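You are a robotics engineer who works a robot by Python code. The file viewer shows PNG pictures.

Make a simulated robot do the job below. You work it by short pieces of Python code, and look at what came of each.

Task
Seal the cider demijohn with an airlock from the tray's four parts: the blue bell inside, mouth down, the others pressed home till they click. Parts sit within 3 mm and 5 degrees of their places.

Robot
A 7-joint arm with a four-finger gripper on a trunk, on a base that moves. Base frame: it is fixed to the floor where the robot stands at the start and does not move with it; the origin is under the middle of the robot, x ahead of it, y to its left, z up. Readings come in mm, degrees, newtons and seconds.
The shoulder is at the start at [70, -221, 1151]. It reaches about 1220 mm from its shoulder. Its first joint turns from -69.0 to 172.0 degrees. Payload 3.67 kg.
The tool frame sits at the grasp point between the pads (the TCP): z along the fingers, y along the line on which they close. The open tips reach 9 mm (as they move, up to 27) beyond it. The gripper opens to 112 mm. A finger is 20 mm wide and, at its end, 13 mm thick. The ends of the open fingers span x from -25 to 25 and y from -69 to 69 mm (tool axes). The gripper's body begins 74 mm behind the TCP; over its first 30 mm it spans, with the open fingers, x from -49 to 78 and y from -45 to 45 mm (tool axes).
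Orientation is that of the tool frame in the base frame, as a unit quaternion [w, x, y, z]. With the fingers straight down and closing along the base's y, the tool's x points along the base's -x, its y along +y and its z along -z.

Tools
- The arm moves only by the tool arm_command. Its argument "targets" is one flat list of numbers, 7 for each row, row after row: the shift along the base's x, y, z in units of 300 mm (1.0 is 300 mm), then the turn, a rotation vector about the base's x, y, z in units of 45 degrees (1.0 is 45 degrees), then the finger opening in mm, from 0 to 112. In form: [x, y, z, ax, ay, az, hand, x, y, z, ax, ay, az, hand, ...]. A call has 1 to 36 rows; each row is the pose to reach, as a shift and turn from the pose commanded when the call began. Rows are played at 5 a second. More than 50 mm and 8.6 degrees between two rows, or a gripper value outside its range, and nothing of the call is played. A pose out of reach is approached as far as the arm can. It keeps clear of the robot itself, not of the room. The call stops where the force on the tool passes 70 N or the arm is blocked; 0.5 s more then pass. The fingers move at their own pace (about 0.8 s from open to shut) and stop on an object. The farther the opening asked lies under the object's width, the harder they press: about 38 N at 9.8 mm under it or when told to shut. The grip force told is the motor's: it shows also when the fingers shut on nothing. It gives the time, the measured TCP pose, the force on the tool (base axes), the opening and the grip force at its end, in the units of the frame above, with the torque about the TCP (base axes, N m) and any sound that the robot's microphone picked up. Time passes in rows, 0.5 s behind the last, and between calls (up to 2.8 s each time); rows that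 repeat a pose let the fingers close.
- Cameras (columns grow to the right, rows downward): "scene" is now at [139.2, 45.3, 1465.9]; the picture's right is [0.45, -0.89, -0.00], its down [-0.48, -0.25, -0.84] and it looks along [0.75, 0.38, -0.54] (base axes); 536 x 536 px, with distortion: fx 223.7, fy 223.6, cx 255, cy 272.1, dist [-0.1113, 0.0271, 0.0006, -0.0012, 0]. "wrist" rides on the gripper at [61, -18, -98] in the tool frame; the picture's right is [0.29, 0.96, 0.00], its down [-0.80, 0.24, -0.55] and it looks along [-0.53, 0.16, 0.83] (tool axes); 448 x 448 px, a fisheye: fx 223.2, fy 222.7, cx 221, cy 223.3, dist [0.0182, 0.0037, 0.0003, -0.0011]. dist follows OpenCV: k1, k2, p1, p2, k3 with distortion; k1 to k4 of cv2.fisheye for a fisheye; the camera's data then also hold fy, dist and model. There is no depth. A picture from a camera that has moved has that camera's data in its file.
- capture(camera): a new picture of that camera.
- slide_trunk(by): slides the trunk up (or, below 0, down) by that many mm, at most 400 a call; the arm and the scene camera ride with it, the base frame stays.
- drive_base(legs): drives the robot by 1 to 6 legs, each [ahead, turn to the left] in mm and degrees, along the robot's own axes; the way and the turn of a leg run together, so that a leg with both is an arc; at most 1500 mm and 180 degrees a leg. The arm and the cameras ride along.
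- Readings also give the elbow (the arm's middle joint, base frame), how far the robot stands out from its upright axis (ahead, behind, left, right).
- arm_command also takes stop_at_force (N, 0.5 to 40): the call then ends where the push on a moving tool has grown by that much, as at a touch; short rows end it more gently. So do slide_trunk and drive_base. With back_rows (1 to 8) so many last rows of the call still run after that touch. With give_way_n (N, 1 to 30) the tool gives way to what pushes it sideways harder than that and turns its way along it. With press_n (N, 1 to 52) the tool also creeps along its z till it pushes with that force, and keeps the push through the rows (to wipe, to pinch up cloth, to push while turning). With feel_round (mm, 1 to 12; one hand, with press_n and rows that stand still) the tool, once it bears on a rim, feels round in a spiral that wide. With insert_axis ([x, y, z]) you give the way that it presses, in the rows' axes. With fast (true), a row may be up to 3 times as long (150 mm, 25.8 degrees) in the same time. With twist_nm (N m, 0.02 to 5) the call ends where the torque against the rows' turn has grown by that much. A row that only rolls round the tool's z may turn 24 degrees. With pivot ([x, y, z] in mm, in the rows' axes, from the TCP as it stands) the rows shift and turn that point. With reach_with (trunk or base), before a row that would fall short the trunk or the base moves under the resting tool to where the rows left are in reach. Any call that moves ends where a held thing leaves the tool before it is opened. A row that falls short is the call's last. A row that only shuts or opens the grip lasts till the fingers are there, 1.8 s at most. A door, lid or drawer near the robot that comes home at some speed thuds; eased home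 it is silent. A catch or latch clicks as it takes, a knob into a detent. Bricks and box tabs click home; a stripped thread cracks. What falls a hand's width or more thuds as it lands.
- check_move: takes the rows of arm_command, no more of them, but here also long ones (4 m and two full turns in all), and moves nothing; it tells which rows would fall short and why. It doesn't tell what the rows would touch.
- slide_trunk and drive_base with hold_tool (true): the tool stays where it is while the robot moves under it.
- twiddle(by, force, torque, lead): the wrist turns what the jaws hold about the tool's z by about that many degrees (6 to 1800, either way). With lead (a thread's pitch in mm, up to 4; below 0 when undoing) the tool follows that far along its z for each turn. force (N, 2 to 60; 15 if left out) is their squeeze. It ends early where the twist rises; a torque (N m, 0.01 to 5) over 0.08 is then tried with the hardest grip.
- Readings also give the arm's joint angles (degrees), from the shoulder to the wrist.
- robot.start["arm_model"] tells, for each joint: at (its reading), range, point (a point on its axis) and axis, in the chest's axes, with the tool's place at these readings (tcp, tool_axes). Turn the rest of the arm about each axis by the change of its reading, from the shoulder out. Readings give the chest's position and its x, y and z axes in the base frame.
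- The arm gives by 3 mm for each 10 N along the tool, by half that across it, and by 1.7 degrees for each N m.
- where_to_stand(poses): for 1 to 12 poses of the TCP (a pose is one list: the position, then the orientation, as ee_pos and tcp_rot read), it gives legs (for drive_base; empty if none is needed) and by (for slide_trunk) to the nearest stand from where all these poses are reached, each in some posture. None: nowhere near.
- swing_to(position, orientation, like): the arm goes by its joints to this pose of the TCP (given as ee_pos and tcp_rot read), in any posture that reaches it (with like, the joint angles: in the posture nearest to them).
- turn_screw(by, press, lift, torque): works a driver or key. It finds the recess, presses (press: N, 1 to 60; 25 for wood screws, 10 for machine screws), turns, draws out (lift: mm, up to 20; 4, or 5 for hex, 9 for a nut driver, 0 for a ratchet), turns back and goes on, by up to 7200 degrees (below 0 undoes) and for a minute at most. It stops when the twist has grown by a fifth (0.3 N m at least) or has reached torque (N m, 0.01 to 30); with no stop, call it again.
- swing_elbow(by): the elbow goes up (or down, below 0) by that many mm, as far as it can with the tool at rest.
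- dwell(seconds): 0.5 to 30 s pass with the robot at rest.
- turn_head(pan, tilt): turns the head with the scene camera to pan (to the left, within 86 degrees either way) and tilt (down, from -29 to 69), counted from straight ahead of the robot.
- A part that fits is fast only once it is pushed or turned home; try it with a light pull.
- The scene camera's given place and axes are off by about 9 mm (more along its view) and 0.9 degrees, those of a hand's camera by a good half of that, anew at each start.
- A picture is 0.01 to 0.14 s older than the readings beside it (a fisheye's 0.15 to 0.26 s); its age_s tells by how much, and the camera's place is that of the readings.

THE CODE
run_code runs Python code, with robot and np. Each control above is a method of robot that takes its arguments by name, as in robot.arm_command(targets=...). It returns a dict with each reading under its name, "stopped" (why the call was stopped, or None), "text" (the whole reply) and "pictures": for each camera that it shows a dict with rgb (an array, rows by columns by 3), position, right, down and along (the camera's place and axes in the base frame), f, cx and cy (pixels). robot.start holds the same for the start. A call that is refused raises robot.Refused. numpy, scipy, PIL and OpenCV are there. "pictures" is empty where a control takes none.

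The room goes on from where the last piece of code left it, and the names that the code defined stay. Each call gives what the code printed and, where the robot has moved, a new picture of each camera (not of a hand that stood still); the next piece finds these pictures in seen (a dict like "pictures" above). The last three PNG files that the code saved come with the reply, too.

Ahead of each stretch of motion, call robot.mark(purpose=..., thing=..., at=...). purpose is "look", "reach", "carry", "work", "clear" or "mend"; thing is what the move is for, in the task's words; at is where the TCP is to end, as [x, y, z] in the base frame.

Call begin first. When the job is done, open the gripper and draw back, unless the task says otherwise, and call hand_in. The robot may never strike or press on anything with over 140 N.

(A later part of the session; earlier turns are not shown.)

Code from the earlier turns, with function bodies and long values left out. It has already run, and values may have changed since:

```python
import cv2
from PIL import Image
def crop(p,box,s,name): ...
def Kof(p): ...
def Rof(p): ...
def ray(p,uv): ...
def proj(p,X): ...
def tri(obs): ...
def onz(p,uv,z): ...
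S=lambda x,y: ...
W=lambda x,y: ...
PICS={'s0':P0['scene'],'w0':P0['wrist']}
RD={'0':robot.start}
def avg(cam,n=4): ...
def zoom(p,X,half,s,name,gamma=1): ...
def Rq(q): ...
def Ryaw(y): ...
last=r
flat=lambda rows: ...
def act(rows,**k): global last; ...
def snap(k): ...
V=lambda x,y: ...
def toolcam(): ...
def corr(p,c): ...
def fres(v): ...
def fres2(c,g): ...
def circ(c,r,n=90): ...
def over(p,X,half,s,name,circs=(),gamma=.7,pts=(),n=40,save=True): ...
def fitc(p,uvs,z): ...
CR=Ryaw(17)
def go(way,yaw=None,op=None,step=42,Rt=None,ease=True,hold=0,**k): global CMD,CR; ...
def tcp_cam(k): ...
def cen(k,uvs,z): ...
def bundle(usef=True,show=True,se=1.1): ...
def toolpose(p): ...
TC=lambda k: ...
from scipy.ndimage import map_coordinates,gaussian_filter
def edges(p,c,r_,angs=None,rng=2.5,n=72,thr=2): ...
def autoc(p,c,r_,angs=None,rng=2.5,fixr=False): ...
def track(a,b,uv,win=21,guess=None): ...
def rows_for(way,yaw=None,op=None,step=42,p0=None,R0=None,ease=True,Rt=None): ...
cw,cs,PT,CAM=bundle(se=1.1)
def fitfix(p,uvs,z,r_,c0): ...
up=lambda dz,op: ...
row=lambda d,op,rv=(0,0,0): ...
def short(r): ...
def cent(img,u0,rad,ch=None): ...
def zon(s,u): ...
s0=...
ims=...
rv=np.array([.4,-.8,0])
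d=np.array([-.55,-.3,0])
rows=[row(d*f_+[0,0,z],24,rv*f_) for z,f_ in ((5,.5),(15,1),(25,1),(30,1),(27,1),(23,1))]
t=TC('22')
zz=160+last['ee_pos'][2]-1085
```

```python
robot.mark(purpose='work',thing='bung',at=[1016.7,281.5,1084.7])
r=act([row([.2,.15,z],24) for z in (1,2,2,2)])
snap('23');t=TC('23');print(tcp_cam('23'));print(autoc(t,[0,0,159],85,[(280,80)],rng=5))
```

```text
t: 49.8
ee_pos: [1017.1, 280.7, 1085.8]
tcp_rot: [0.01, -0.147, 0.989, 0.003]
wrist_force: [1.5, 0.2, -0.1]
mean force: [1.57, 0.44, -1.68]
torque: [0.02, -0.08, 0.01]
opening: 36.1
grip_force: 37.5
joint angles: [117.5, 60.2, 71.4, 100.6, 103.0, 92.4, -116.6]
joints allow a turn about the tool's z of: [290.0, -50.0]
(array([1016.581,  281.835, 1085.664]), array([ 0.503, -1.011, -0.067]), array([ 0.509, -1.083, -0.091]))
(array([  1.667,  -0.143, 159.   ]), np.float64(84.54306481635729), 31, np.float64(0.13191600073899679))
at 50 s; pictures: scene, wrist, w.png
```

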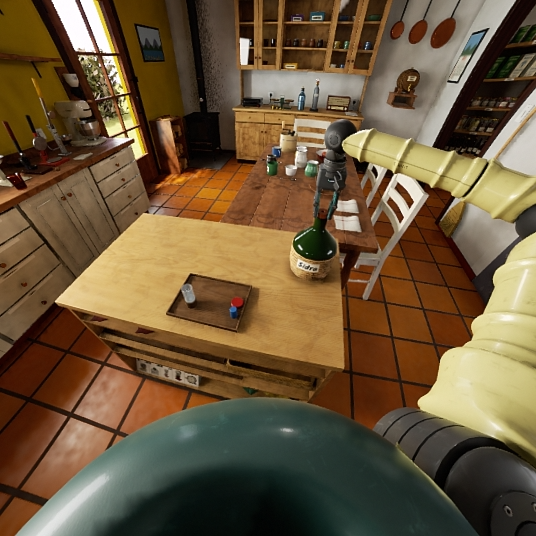

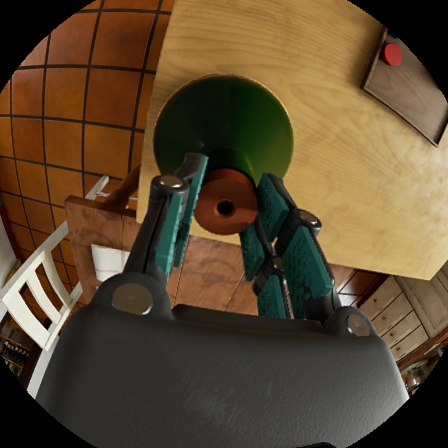

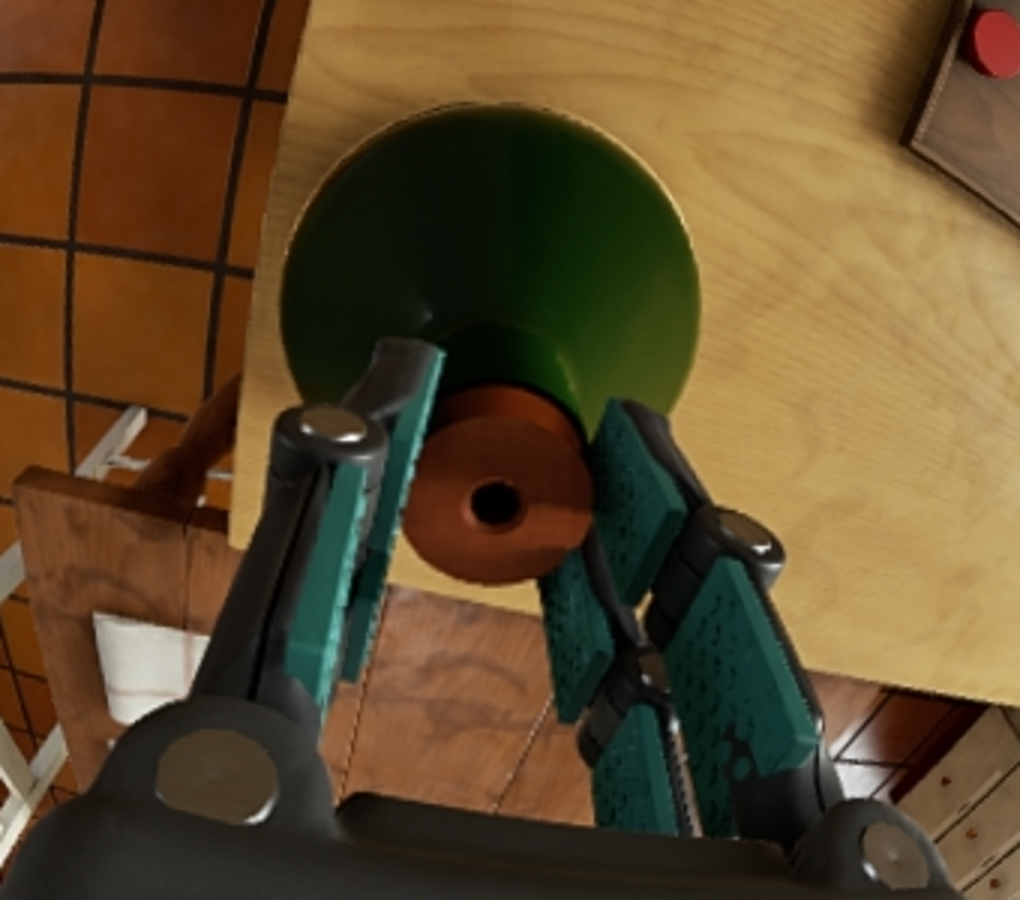

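```python
r=act([row([x,0,-z],24) for x,z in ((.3,3),(.6,6),(.9,9),(1.1,11.5),(1.1,12),(1.1,12))])
r=act([row([-x,0,z],24) for x,z in ((.2,3),(.45,6),(.7,9),(.75,11),(.75,12.5),(.75,12.5),(.75,12.5))])
snap('24');t=TC('24');print(tcp_cam('24'));print(autoc(t,[0,0,159],85,[(280,80)],rng=5))
```

```text
t: 51.1
ee_pos: [1017.0, 282.0, 1084.2]
tcp_rot: [0.008, -0.148, 0.989, 0.003]
wrist_force: [1.8, -1.1, 19.3]
torque: [-0.06, 0.07, 0.07]
opening: 36.1
grip_force: 37.5
joint angles: [117.3, 60.1, 71.3, 100.4, 103.1, 92.1, -116.8]
joints allow a turn about the tool's z of: [290.0, -50.0]
t: 52.6
ee_pos: [1016.6, 282.3, 1087.5]
tcp_rot: [0.009, -0.147, 0.989, 0.002]
wrist_force: [-0.2, -0.8, -1.8]
mean force: [0.74, -0.51, -0.7]
torque: [-0.01, -0.02, -0.03]
opening: 36.1
grip_force: 37.9
joint angles: [117.7, 60.0, 71.2, 100.4, 103.2, 92.5, -116.6]
joints allow a turn about the tool's z of: [290.0, -50.0]
(array([1016.155,  281.668, 1088.278]), array([ 0.273, -0.967, -0.146]), array([ 0.379, -0.986, -0.091]))
(array([  1.93 ,  -0.762, 159.   ]), np.float64(83.86862680555426), 30, np.float64(0.12677619382742478))
at 53 s; pictures: scene, wrist, w.png
```

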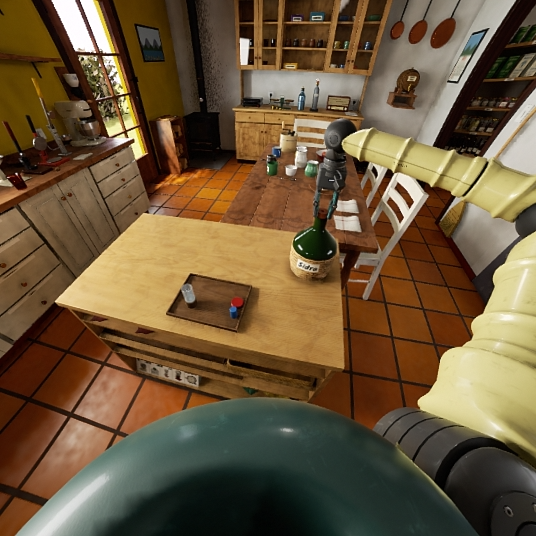

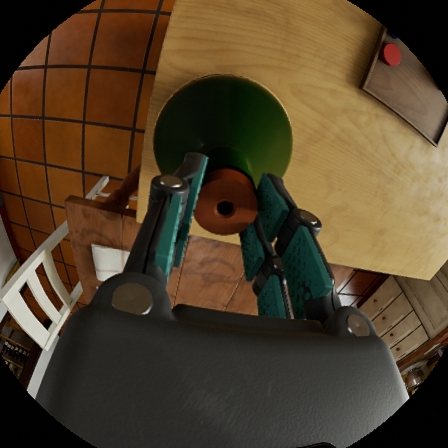

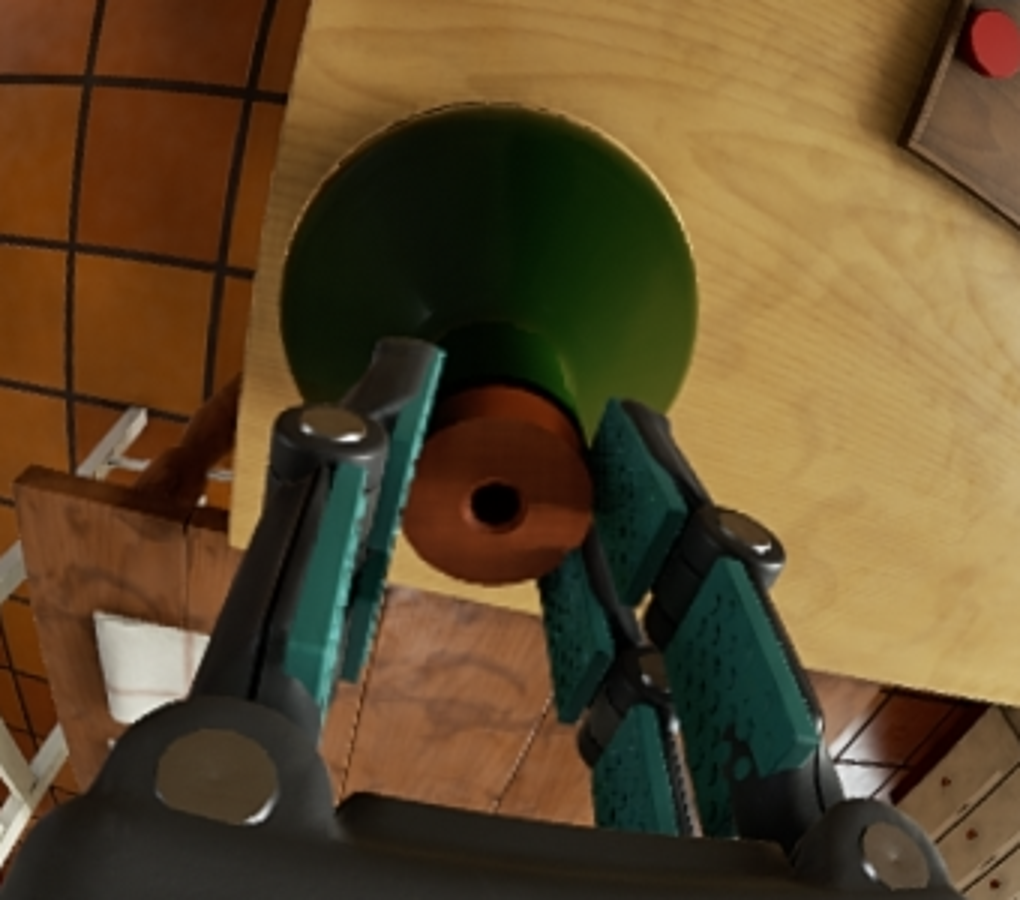

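```python
robot.mark(purpose='mend',thing='bung',at=[1016.7,282,1085])
r=act([row([0,0,-2],24),row([0,0,-3],24),row([0,0,-3],46),row([0,0,-3],46)])
snap('25');t=TC('25');print(tcp_cam('25'));print(autoc(t,[0,0,15.2],19.85,rng=4),autoc(t,[0,0,159],85,[(280,80)],rng=5))
ims=[over(TC(k),[226,190],45,7,'',gamma=.5,save=False) for k in ('22','25')]
Image.fromarray(np.hstack(ims)).save('a.png')
ims=[]
for k in ('22','25'):
    s0=dict(corr(PICS['s7'],cs),rgb=PICS['s'+k]['rgb'])
    ims.append(over(s0,[320,213],15,20,'',[(PT['neck'],21.6)],gamma=.6,save=False,n=16,pts=[PT['neck']]))
Image.fromarray(np.hstack(ims)).save('b.png')
```

```text
t: 53.7
ee_pos: [1017.2, 281.8, 1084.9]
tcp_rot: [0.008, -0.147, 0.989, 0.004]
wrist_force: [-0.2, -0.1, -0.4]
mean force: [-0.44, -0.04, 0.22]
torque: [0.0, -0.02, 0.02]
opening: 46.1
grip_force: 0.1
joint angles: [117.5, 60.2, 71.1, 100.5, 103.2, 92.2, -116.8]
joints allow a turn about the tool's z of: [290.0, -50.0]
(array([1016.58 ,  280.887, 1085.996]), array([ 0.437, -0.879, -0.105]), array([ 0.589, -0.839, -0.091]))
(array([-0.111,  0.486, 15.2  ]), np.float64(19.979970052259702), 70, np.float64(0.08004947306907795)) (array([  1.856,   0.252, 159.   ]), np.float64(84.88727308977714), 32, np.float64(0.15411015160690056))
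at 54 s; pictures: scene, wrist, w.png, a.png, b.png
```

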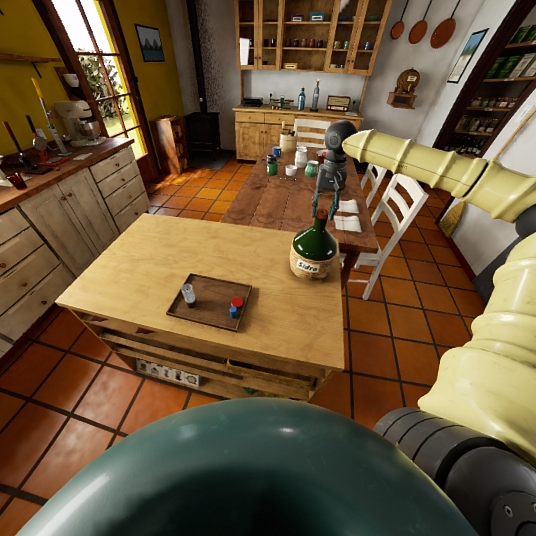

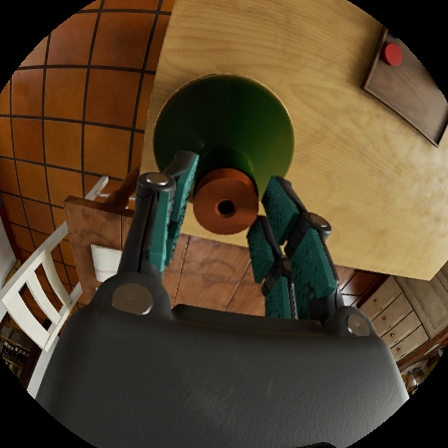

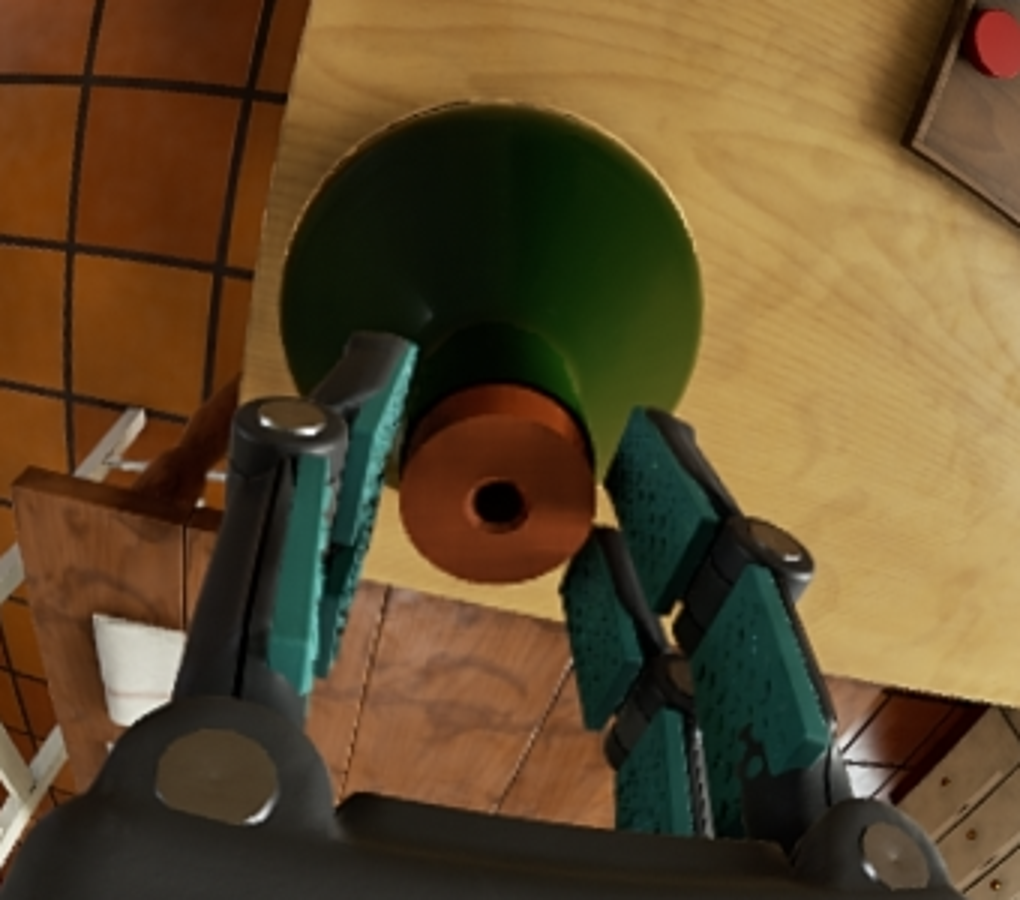

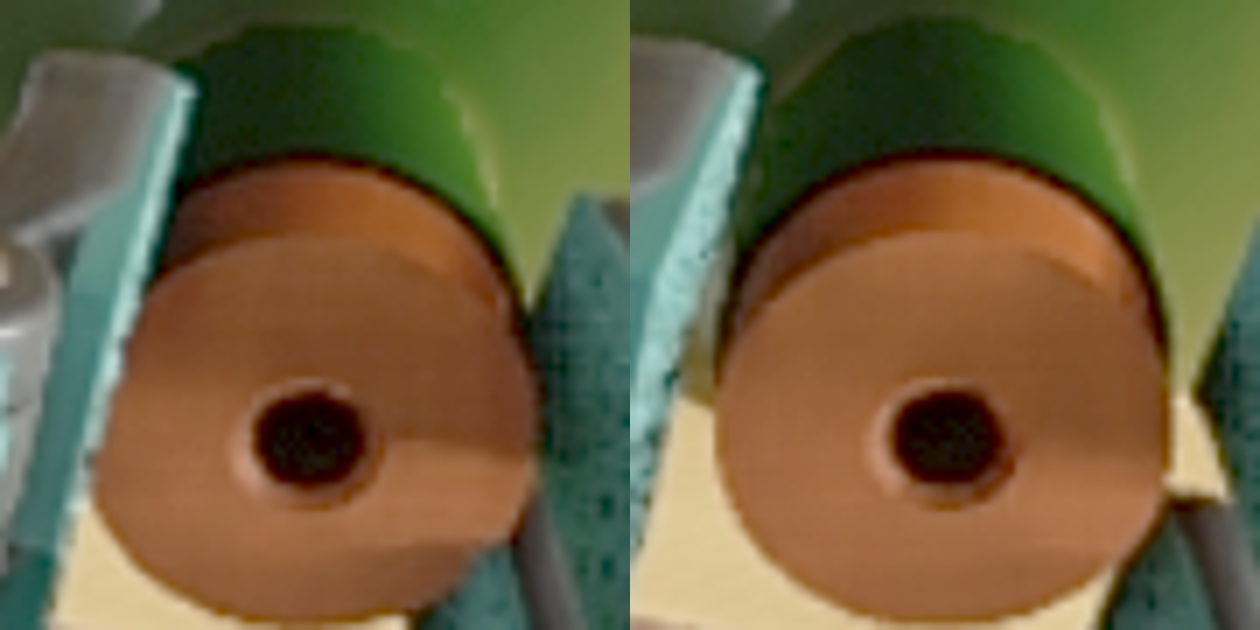

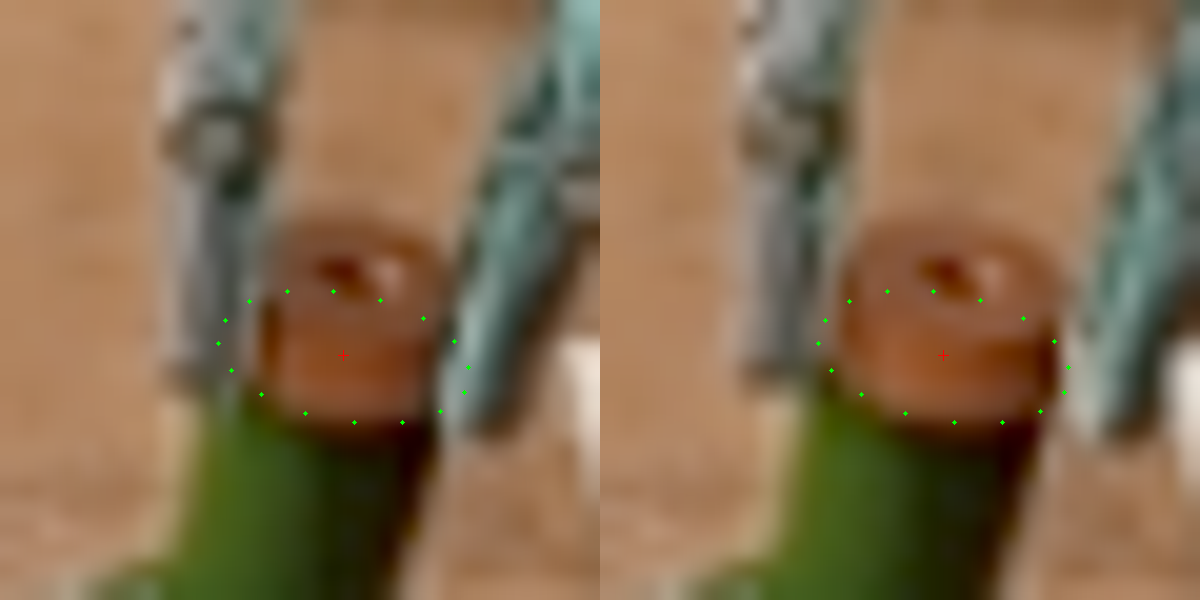

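```python
robot.mark(purpose='work',thing='bung',at=[1016.8,282,1096.5])
rv=np.array([-.5,.9,0])
r=act([row([0,0,8],46,rv*.5),row([.3,.6,16],46,rv),row([.3,.6,17],46,rv),row([.3,.6,17],0,rv)])
r=act([row([0,0,-z],0) for z in np.arange(1.5,13,1.5)],stop_at_force=5)
heard=lambda r:[l for l in r['text'].split('\n') if any(w in l.lower() for w in ('sound','click','heard','micro'))]
if not heard(r):
    r=act([row([.11*z,0,-z],0,(-.025*z,.04*z,0)) for z in (3,6,9,12,14,14)])
snap('26')
```

```text
t: 55.2
ee_pos: [1016.5, 281.6, 1100.2]
tcp_rot: [0.0, -0.146, 0.989, 0.001]
wrist_force: [0.4, 0.0, -0.2]
torque: [-0.02, -0.01, -0.04]
opening: 0.2
grip_force: 29.2
joint angles: [118.5, 59.6, 71.4, 99.3, 104.8, 93.9, -117.2]
joints allow a turn about the tool's z of: [290.0, -50.0]
t: 57.0
ee_pos: [1018.2, 282.3, 1095.9]
tcp_rot: [0.0, -0.146, 0.989, 0.001]
wrist_force: [0.0, 0.3, 1.4]
torque: [0.0, 0.04, -0.04]
opening: 0.2
grip_force: 28.8
joint angles: [118.2, 59.7, 71.2, 99.3, 104.6, 93.4, -117.3]
joints allow a turn about the tool's z of: [290.0, -50.0]
stopped in row 7: the force on the tool changed by as much as was asked; the commanded pose now lies on the row's line, as far along as the tool got
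t: 58.3
ee_pos: [1018.2, 282.3, 1095.8]
tcp_rot: [0.0, -0.146, 0.989, 0.001]
wrist_force: [3.0, 0.1, 28.0]
torque: [-0.1, -0.03, 0.02]
opening: 0.2
grip_force: 30.2
joint angles: [118.1, 59.6, 71.1, 99.1, 104.6, 93.3, -117.4]
joints allow a turn about the tool's z of: [290.0, -50.0]
at 58 s; pictures: scene, wrist, w.png
```

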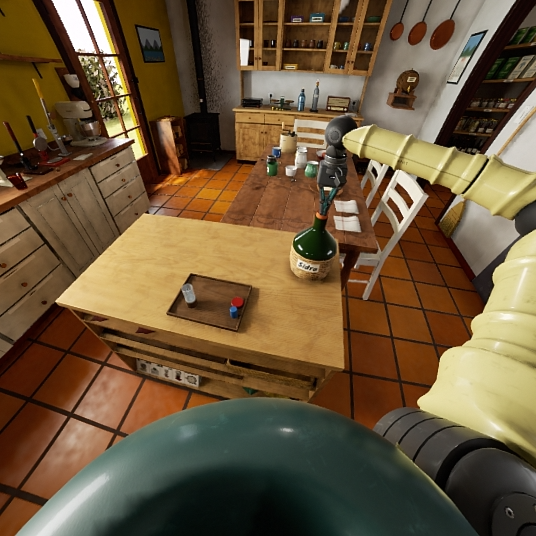

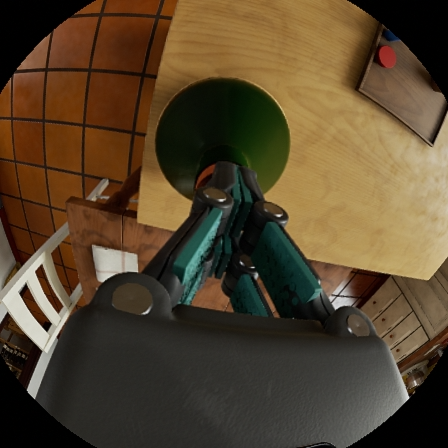

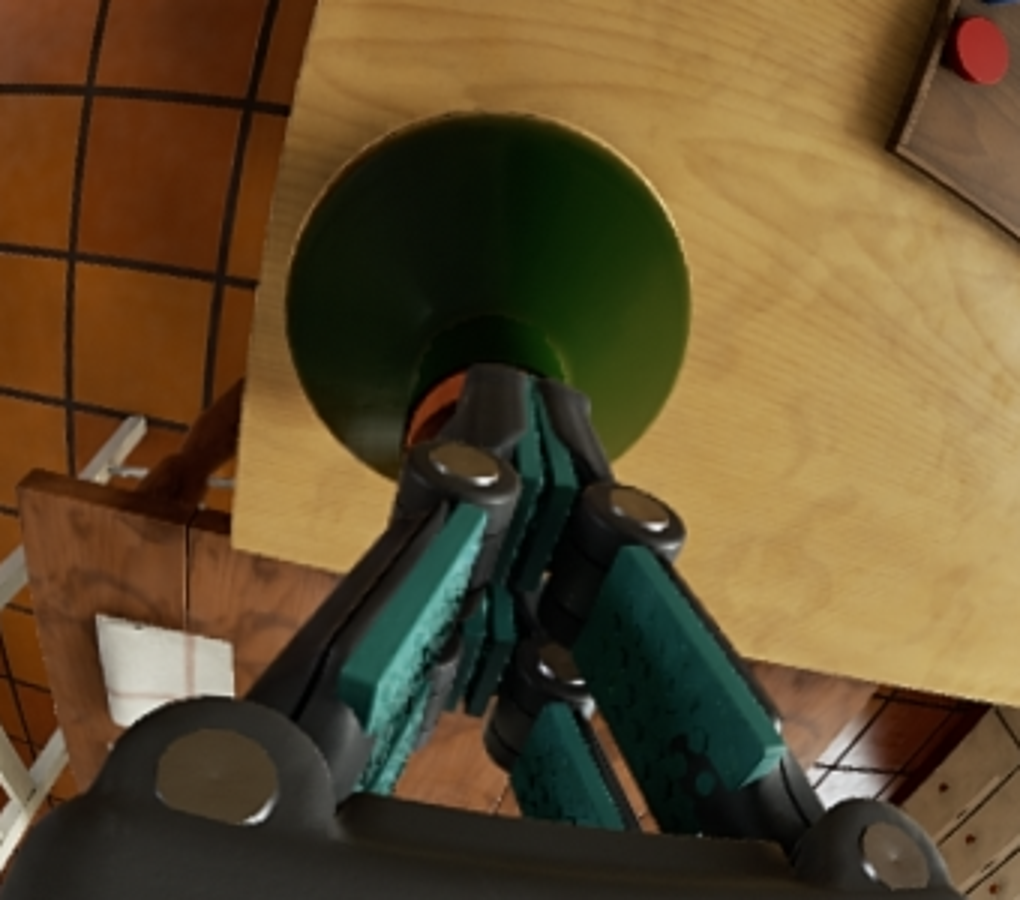

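```python
robot.mark(purpose='work',thing='bung',at=[1016.8,282,1086])
b=lambda z:(-.11*min(z,14),0,z);rvz=lambda z:(.025*min(z,14),-.04*min(z,14),0)
rows=[row(b(z),0,rvz(z)) for z in (5,11,17,19)]+[row(b(19),48,rvz(19))]+[row([-1.54,0,z],48,rvz(19)) for z in (13,7,5,5)]
r=act(rows)
snap('27');t=TC('27');print(tcp_cam('27'));print(autoc(t,[0,0,16.5],19.95,rng=4),autoc(t,[0,0,160],85,[(280,80)],rng=5))
```

```text
t: 60.6
ee_pos: [1016.8, 281.9, 1086.7]
tcp_rot: [0.0, -0.146, 0.989, 0.0]
wrist_force: [-0.5, 0.1, -0.9]
torque: [0.0, -0.01, -0.02]
opening: 47.8
grip_force: 0.0
joint angles: [118.0, 59.7, 70.5, 99.7, 104.5, 92.7, -117.1]
joints allow a turn about the tool's z of: [290.0, -50.0]
(array([1016.095,  282.701, 1086.133]), array([-0.03 ,  0.161, -0.094]), array([ 0.   ,  0.   , -0.205]))
(array([ 0.726, -1.194, 16.5  ]), np.float64(19.578911508559095), 70, np.float64(0.07075466693768817)) (array([ -1.122,  -0.933, 160.   ]), np.float64(83.73836764676278), 31, np.float64(0.13047413323941015))
at 61 s; pictures: scene, wrist, w.png
```

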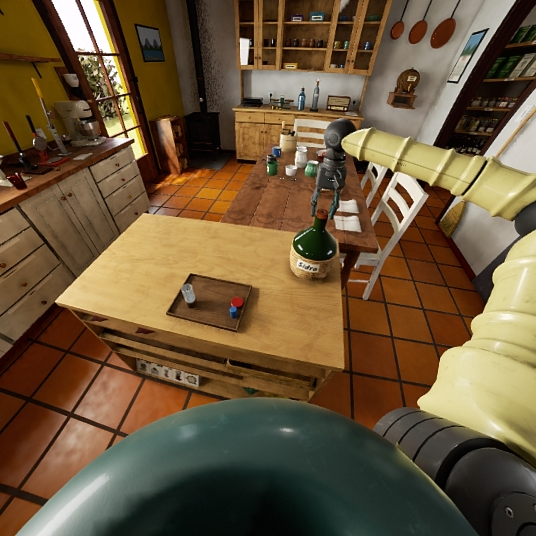

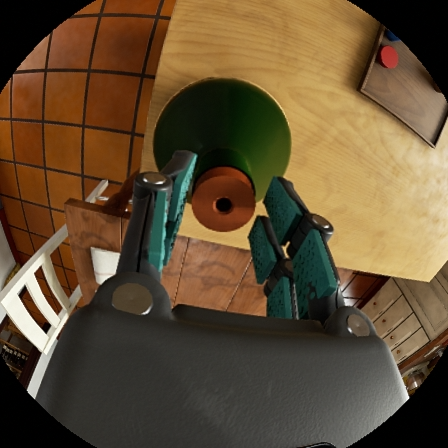

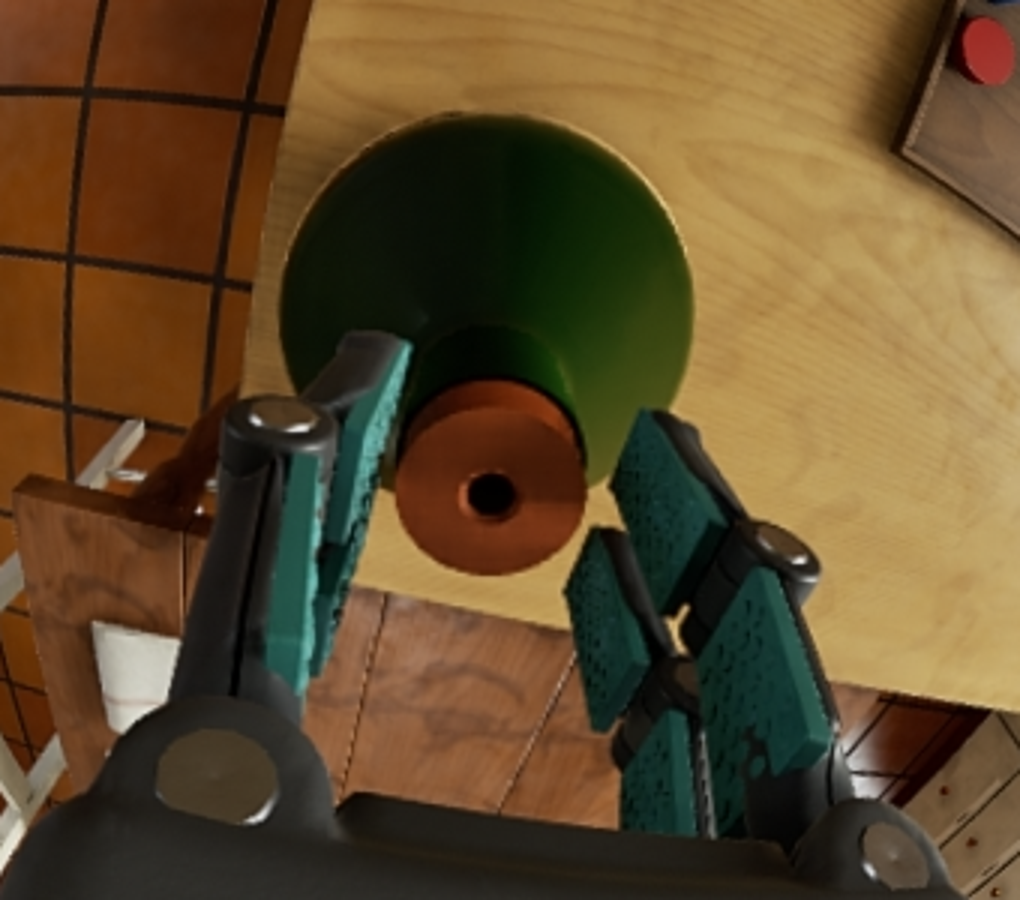

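```python
d=CR.apply([-.4,-.6,0])
r=act([row(d,42),row(d,34),row(d,34),row(d,34)])
snap('28');t=TC('28');print(tcp_cam('28'));print(autoc(t,[0,0,16.5],19.95,rng=4),autoc(t,[0,0,160],85,[(280,80)],rng=5))
```

```text
t: 62.0
ee_pos: [1016.5, 281.9, 1087.7]
tcp_rot: [-0.002, -0.147, 0.989, 0.0]
wrist_force: [0.3, -0.9, 0.9]
mean force: [-0.09, -0.59, 0.94]
torque: [-0.03, 0.03, 0.04]
opening: 36.6
grip_force: 6.3
joint angles: [118.0, 59.7, 70.5, 99.7, 104.5, 92.8, -117.1]
joints allow a turn about the tool's z of: [290.0, -50.0]
(array([1016.035,  281.978, 1088.429]), array([ 0.009,  0.192, -0.083]), array([-0.034,  0.227, -0.091]))
(array([-0.146, -0.178, 16.5  ]), np.float64(19.764319227819147), 68, np.float64(0.11916474317827053)) (array([ -1.749,  -0.441, 160.   ]), np.float64(84.02758237048346), 30, np.float64(0.0646029799447092))
at 62 s; pictures: scene, wrist, w.png
```

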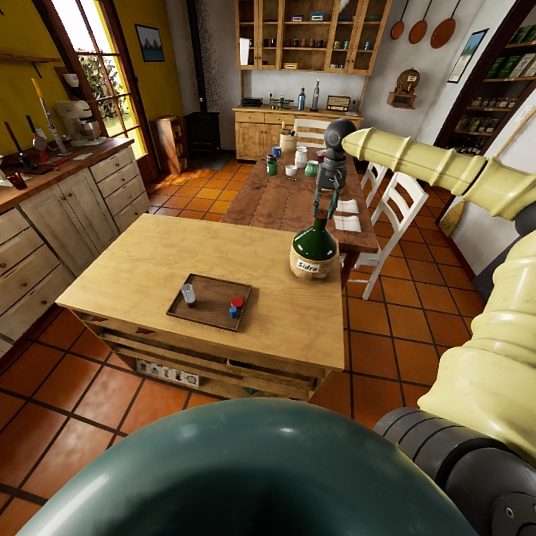

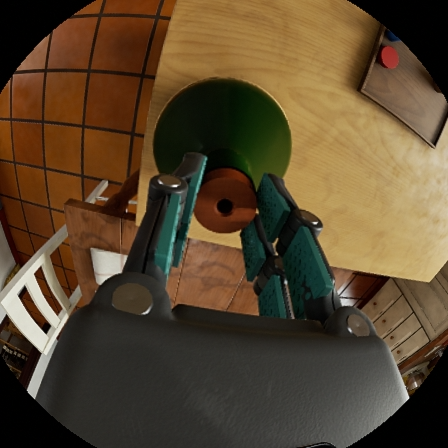

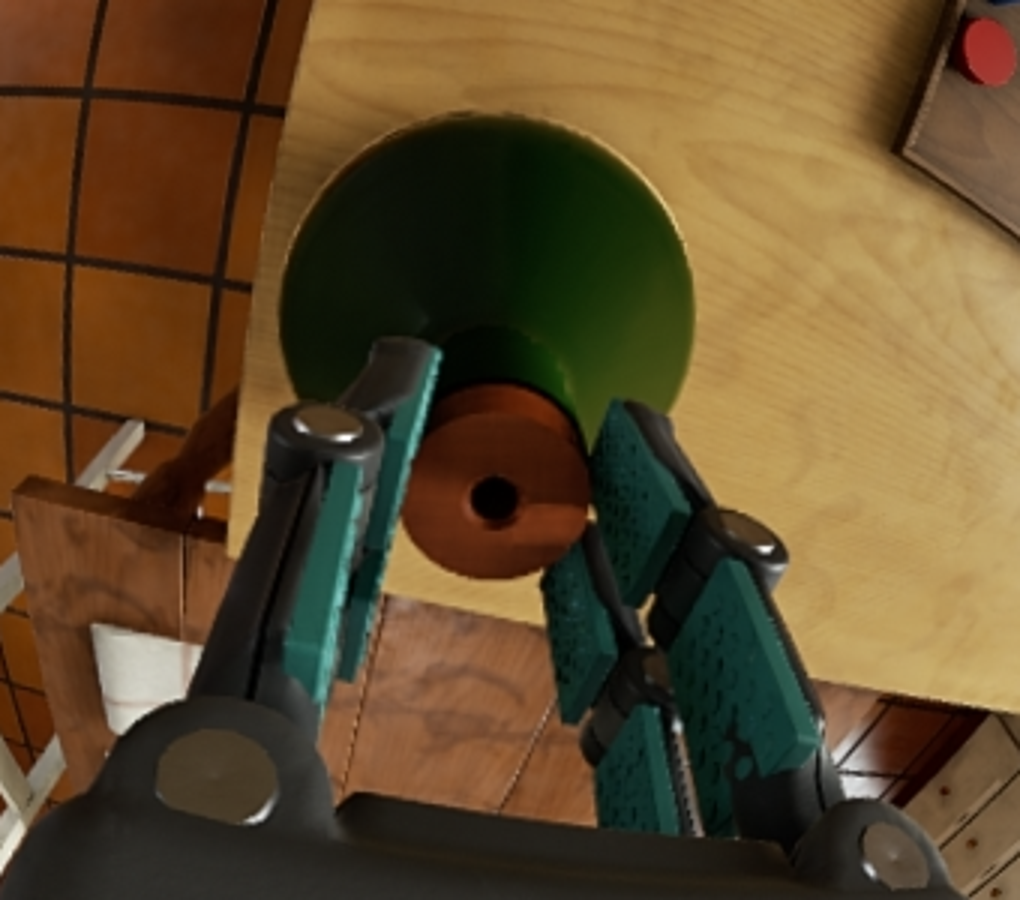

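```python
r=act([row([0,0,z],34) for z in np.arange(.5,4.1,.5)],stop_at_force=3)
snap('29');t=TC('29');print(tcp_cam('29'));print(autoc(t,[0,0,16.5],19.95,rng=4),autoc(t,[0,0,160],85,[(280,80)],rng=5))
```

```text
t: 63.8
ee_pos: [1016.9, 281.0, 1088.9]
tcp_rot: [-0.001, -0.147, 0.989, 0.001]
wrist_force: [0.5, 0.8, 1.0]
torque: [0.01, 0.02, 0.0]
opening: 36.6
grip_force: 5.6
joint angles: [118.1, 59.7, 70.5, 99.6, 104.6, 92.8, -117.2]
joints allow a turn about the tool's z of: [290.0, -50.0]
stopped in row 6: the force on the tool changed by as much as was asked; the commanded pose now lies on the row's line, as far along as the tool got
(array([1016.513,  281.416, 1088.613]), array([ 0.064,  0.246, -0.037]), array([ 0.096,  0.13 , -0.091]))
(array([-0.105, -0.226, 16.5  ]), np.float64(19.64962531497079), 71, np.float64(0.11717064660968113)) (array([ -1.034,  -0.212, 160.   ]), np.float64(83.78526078776345), 31, np.float64(0.13579793175946975))
at 64 s; pictures: scene, wrist, w.png
```

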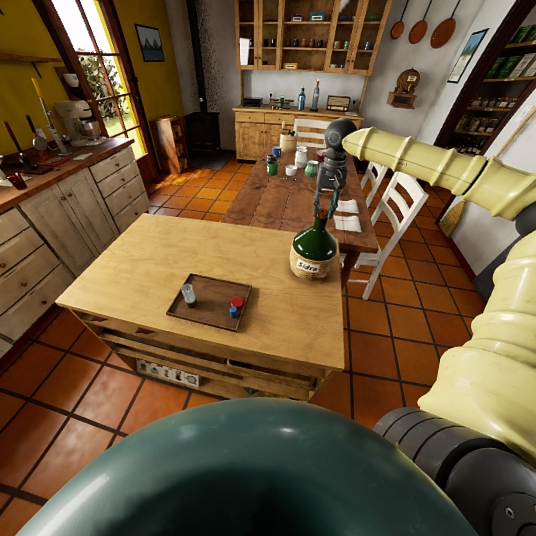

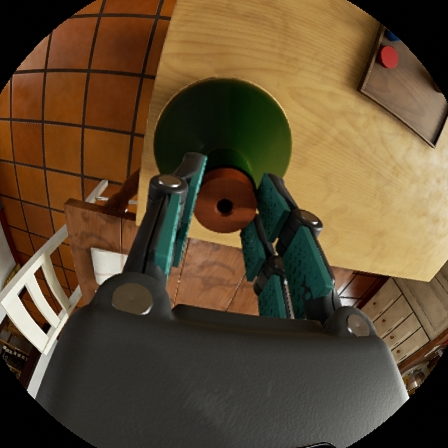

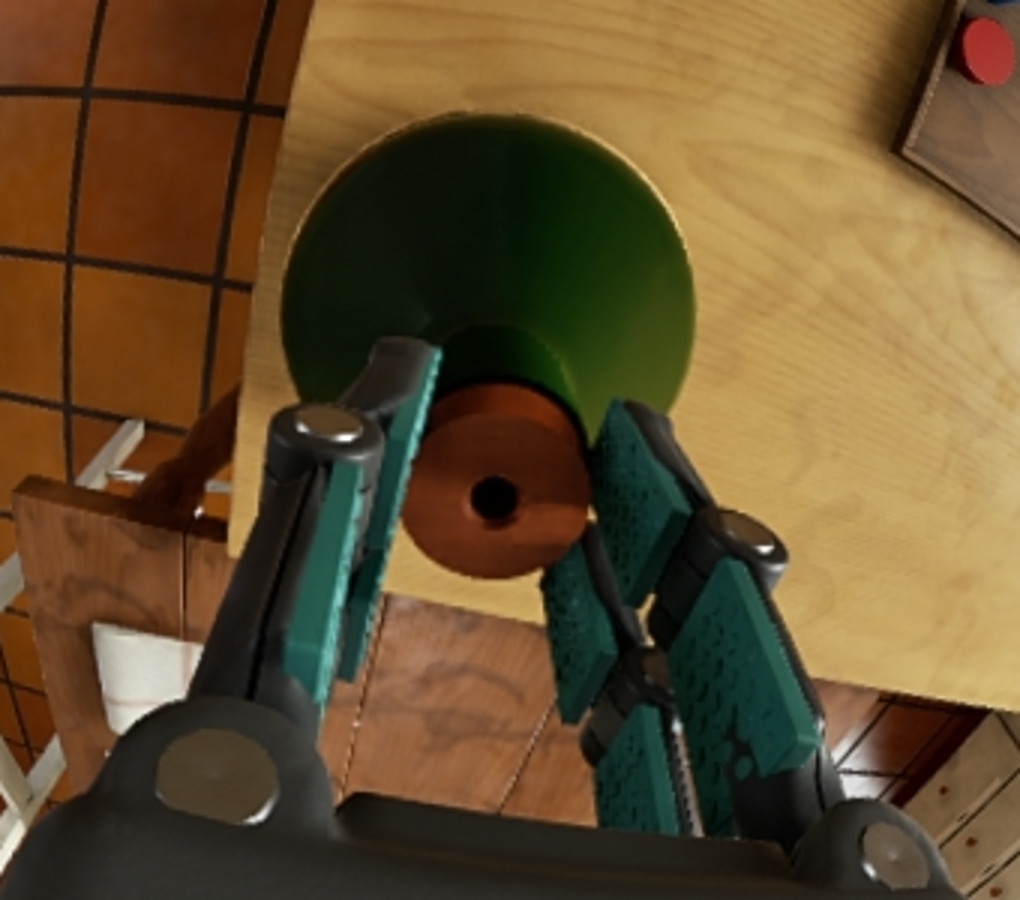

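```python
r=act([row([0,0,z],34) for z in (1,2,3,3,3,3)])
snap('30');t=TC('30');print(tcp_cam('30'));print(autoc(t,[0,0,16.5],19.95,rng=4),autoc(t,[0,0,160],85,[(280,80)],rng=5))
ims=[over(TC(k),[226,175],36,7,'',gamma=.4,save=False) for k in ('28','29','30')]
Image.fromarray(np.hstack(ims[:3])).save('a.png')
```

```text
t: 65.1
ee_pos: [1017.4, 281.4, 1091.4]
tcp_rot: [-0.002, -0.147, 0.989, 0.002]
wrist_force: [0.0, 1.2, 0.0]
mean force: [-0.43, 0.87, -0.3]
torque: [0.06, 0.01, -0.01]
opening: 36.6
grip_force: 5.5
joint angles: [118.3, 59.7, 70.6, 99.5, 104.7, 92.9, -117.3]
joints allow a turn about the tool's z of: [290.0, -50.0]
(array([1016.172,  281.656, 1091.594]), array([ 0.183,  0.237, -0.106]), array([ 0.193,  0.261, -0.091]))
(array([-0.075, -0.195, 16.5  ]), np.float64(19.643520564473068), 69, np.float64(0.12194272394580885)) (array([ -0.249,  -0.433, 160.   ]), np.float64(82.95217178167165), 31, np.float64(0.11631137224600252))
at 65 s; pictures: scene, wrist, w.png, a.png
```

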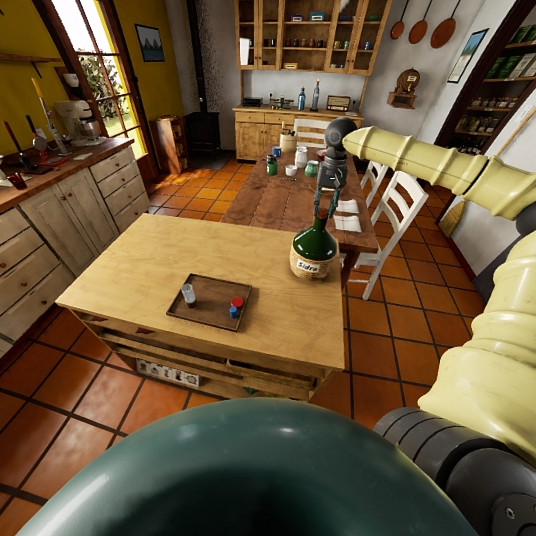

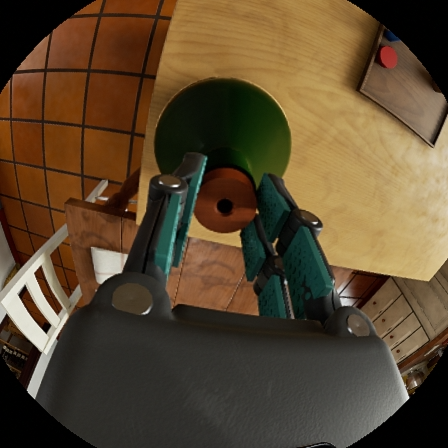

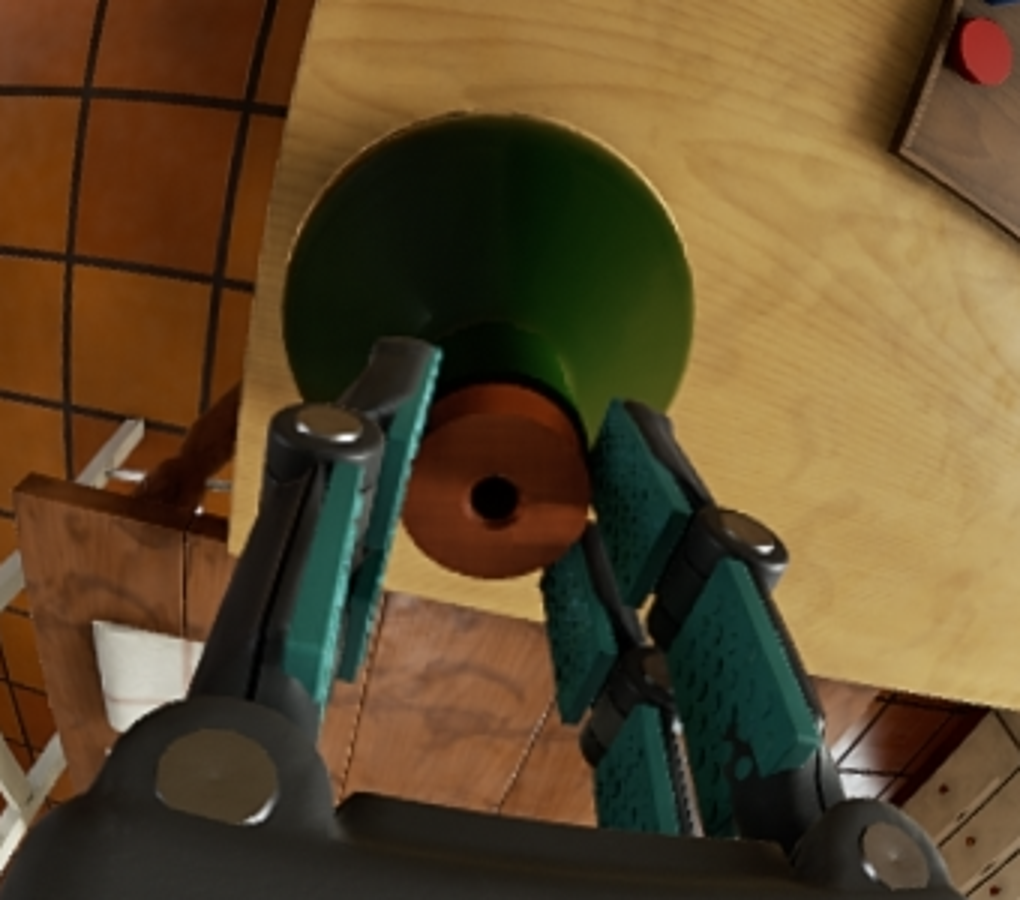

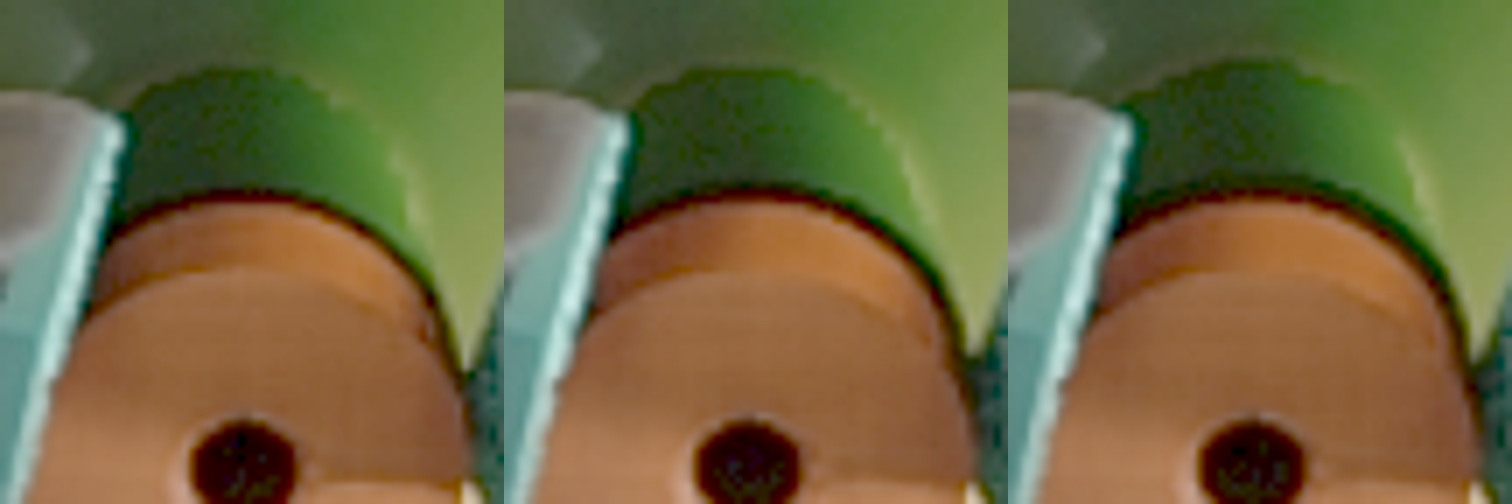

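```python
robot.mark(purpose='mend',thing='bung',at=[1016.7,282,1087.5])
d=np.array([0,.25,0])
rows=[row([0,0,0],24)]+[row(d+[0,0,z],24) for z in (5,17,32,44,48,44,34,26,22)]
r=act(rows)
r=act([row([0,0,-z],24) for z in np.arange(1.5,36,1.5)],stop_at_force=12)
snap('31');print(tcp_cam('31'))
t=TC('31');zz=160+last['ee_pos'][2]-1085;print(autoc(t,[0,0,17.7],19.85),autoc(t,[0,0,round(zz)],85,[(280,80)],rng=5))
```

```text
t: 67.7
ee_pos: [1018.7, 283.3, 1113.7]
tcp_rot: [-0.001, -0.147, 0.989, 0.0]
wrist_force: [-0.2, -0.5, 0.0]
torque: [-0.02, -0.01, -0.02]
opening: 36.6
grip_force: 35.1
joint angles: [119.9, 59.0, 70.6, 98.4, 105.8, 94.4, -117.6]
joints allow a turn about the tool's z of: [320.0, -50.0]
t: 72.8
ee_pos: [1016.9, 282.3, 1087.6]
tcp_rot: [0.004, -0.147, 0.989, -0.001]
wrist_force: [-0.4, -0.6, 2.3]
torque: [-0.05, 0.0, -0.01]
opening: 35.8
grip_force: 34.3
joint angles: [118.8, 59.5, 69.5, 99.8, 104.4, 92.4, -117.1]
joints allow a turn about the tool's z of: [290.0, -50.0]
stopped in row 23: the force on the tool changed by as much as was asked; the commanded pose now lies on the row's line, as far along as the tool got
(array([1016.499,  281.833, 1087.837]), array([-0.226, -0.296, -0.127]), array([-0.046, -0.47 , -0.091]))
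(array([-0.684,  0.035, 17.7  ]), np.float64(19.856772950523307), 68, np.float64(0.1282199156363113)) (array([ -0.164,   0.464, 163.   ]), np.float64(84.71347794904848), 33, np.float64(0.22486965122884328))
at 73 s; pictures: scene, wrist, w.png
```

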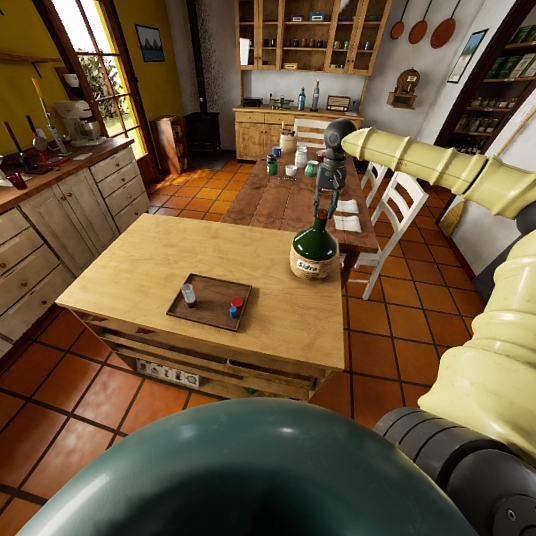

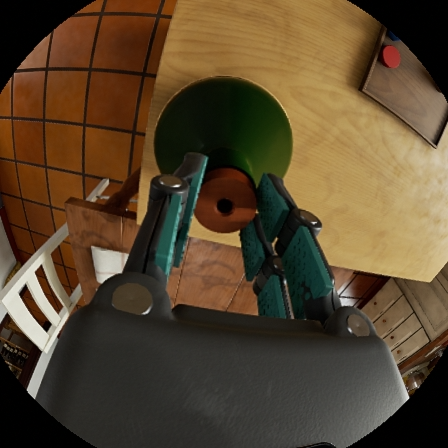

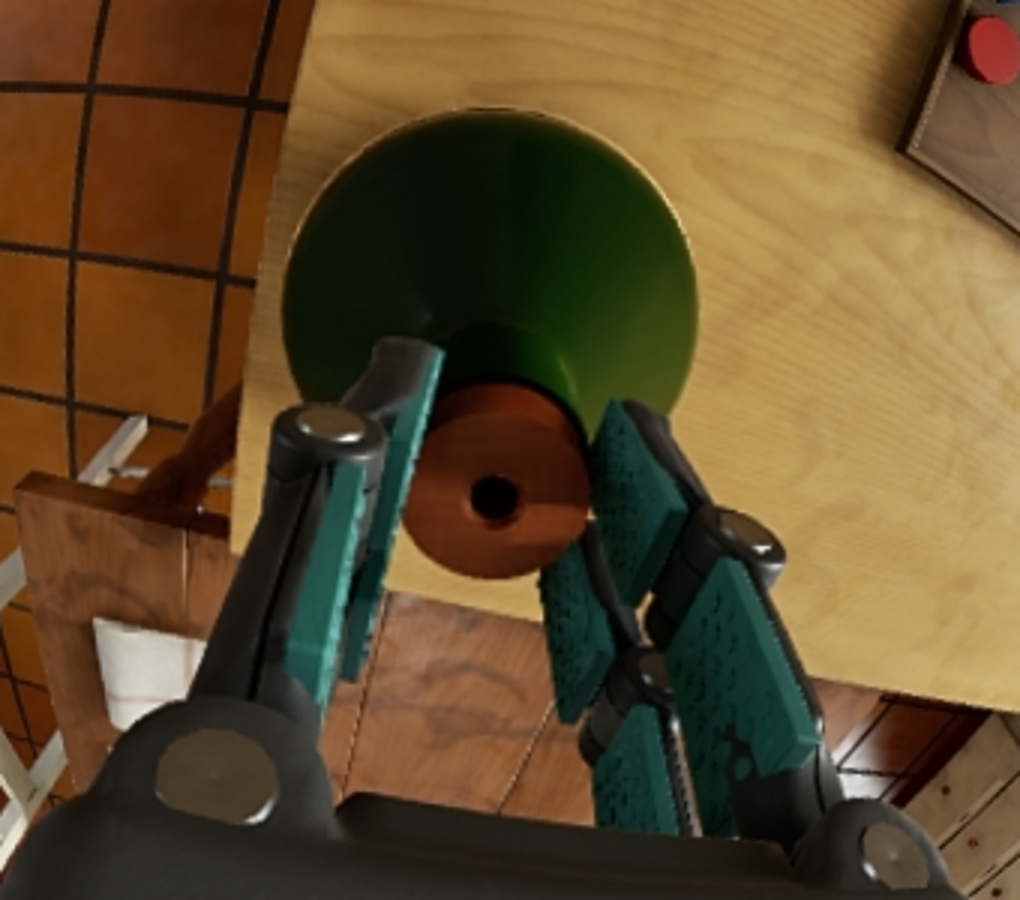

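```python
def q(rows,**k):
    global last
    last=robot.arm_command(targets=flat(rows),**k);short(last)
    ex=[x for x in last if x not in ('stopped','text','t','ee_pos','tcp_rot','wrist_force','mean force','torque','opening','grip_force','joint angles','elbow',"joints allow a turn about the tool's z of",'trunk travel left (down, up)','robot x, y, heading','stands out','chest position','chest axes','head pan, tilt','pictures')]
    if ex: print('   EXTRA',{x:last[x] for x in ex})
    return last
def height():
    t=dict(corr(toolcam(),cw),rgb=avg('wrist',2)['rgb']);o=autoc(t,[0,0,163],85,[(280,80)],rng=4)
    return round((84.9/o[1]-1)*267,2)
pr=lambda z,op:row([.13*z,-.02*z,-z],op,(-.025*z,.04*z,0))
def finepull(op,n=7,h=height):
    h0=h()
    for i in range(n):
        F=last['mean force'];r=q([row([.08*F[0],.08*F[1],.7],op)]*3);hh=h();print('   rise',round(hh-h0,2))
        F=r['mean force']
        if F[2]<-2.2-.8*np.hypot(F[0],F[1]) or hh-h0>1.5: break
q([pr(z,24) for z in (3,7,11,15,16,16)])
q([pr(-z,24) for z in (3,7,11,14,15.5,15.5,15.5)])
finepull(24)
```

```text
74.0 [1017.3, 282.3, 1087.2] F [0.0, -0.7, 34.4] None M [0.04, -0.07, 0.04] tilt [-0.03  0.23  0.02] None
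75.5 [1017.4, 282.3, 1087.1] F [-2.3, 1.3, 2.6] [-1.51, 0.84, 2.38] M [0.0, -0.02, 0.06] tilt [0.06 0.36 0.14] None
76.2 [1017.4, 282.4, 1087.1] F [-1.1, -1.6, 1.2] [-0.95, -0.29, 0.86] M [-0.03, -0.02, -0.03] tilt [-0.18  0.44  0.14] None
   rise 0.03
76.9 [1018.2, 281.7, 1088.2] F [-1.1, 1.0, -0.6] [-0.25, -0.13, -0.68] M [-0.03, 0.01, -0.03] tilt [-0.07  0.45  0.14] None
   rise 0.8
77.7 [1017.4, 283.5, 1088.5] F [-0.6, -1.1, -0.1] [-0.28, 0.09, -0.5] M [-0.05, 0.02, 0.01] tilt [-0.07  0.45  0.14] None
   rise 0.93
78.3 [1017.3, 283.0, 1088.7] F [0.4, 1.0, -1.6] [0.0, 1.17, -1.5] M [-0.01, -0.01, 0.01] tilt [-0.05  0.34  0.02] None
   rise 1.97
at 78 s; pictures: scene, wrist
```

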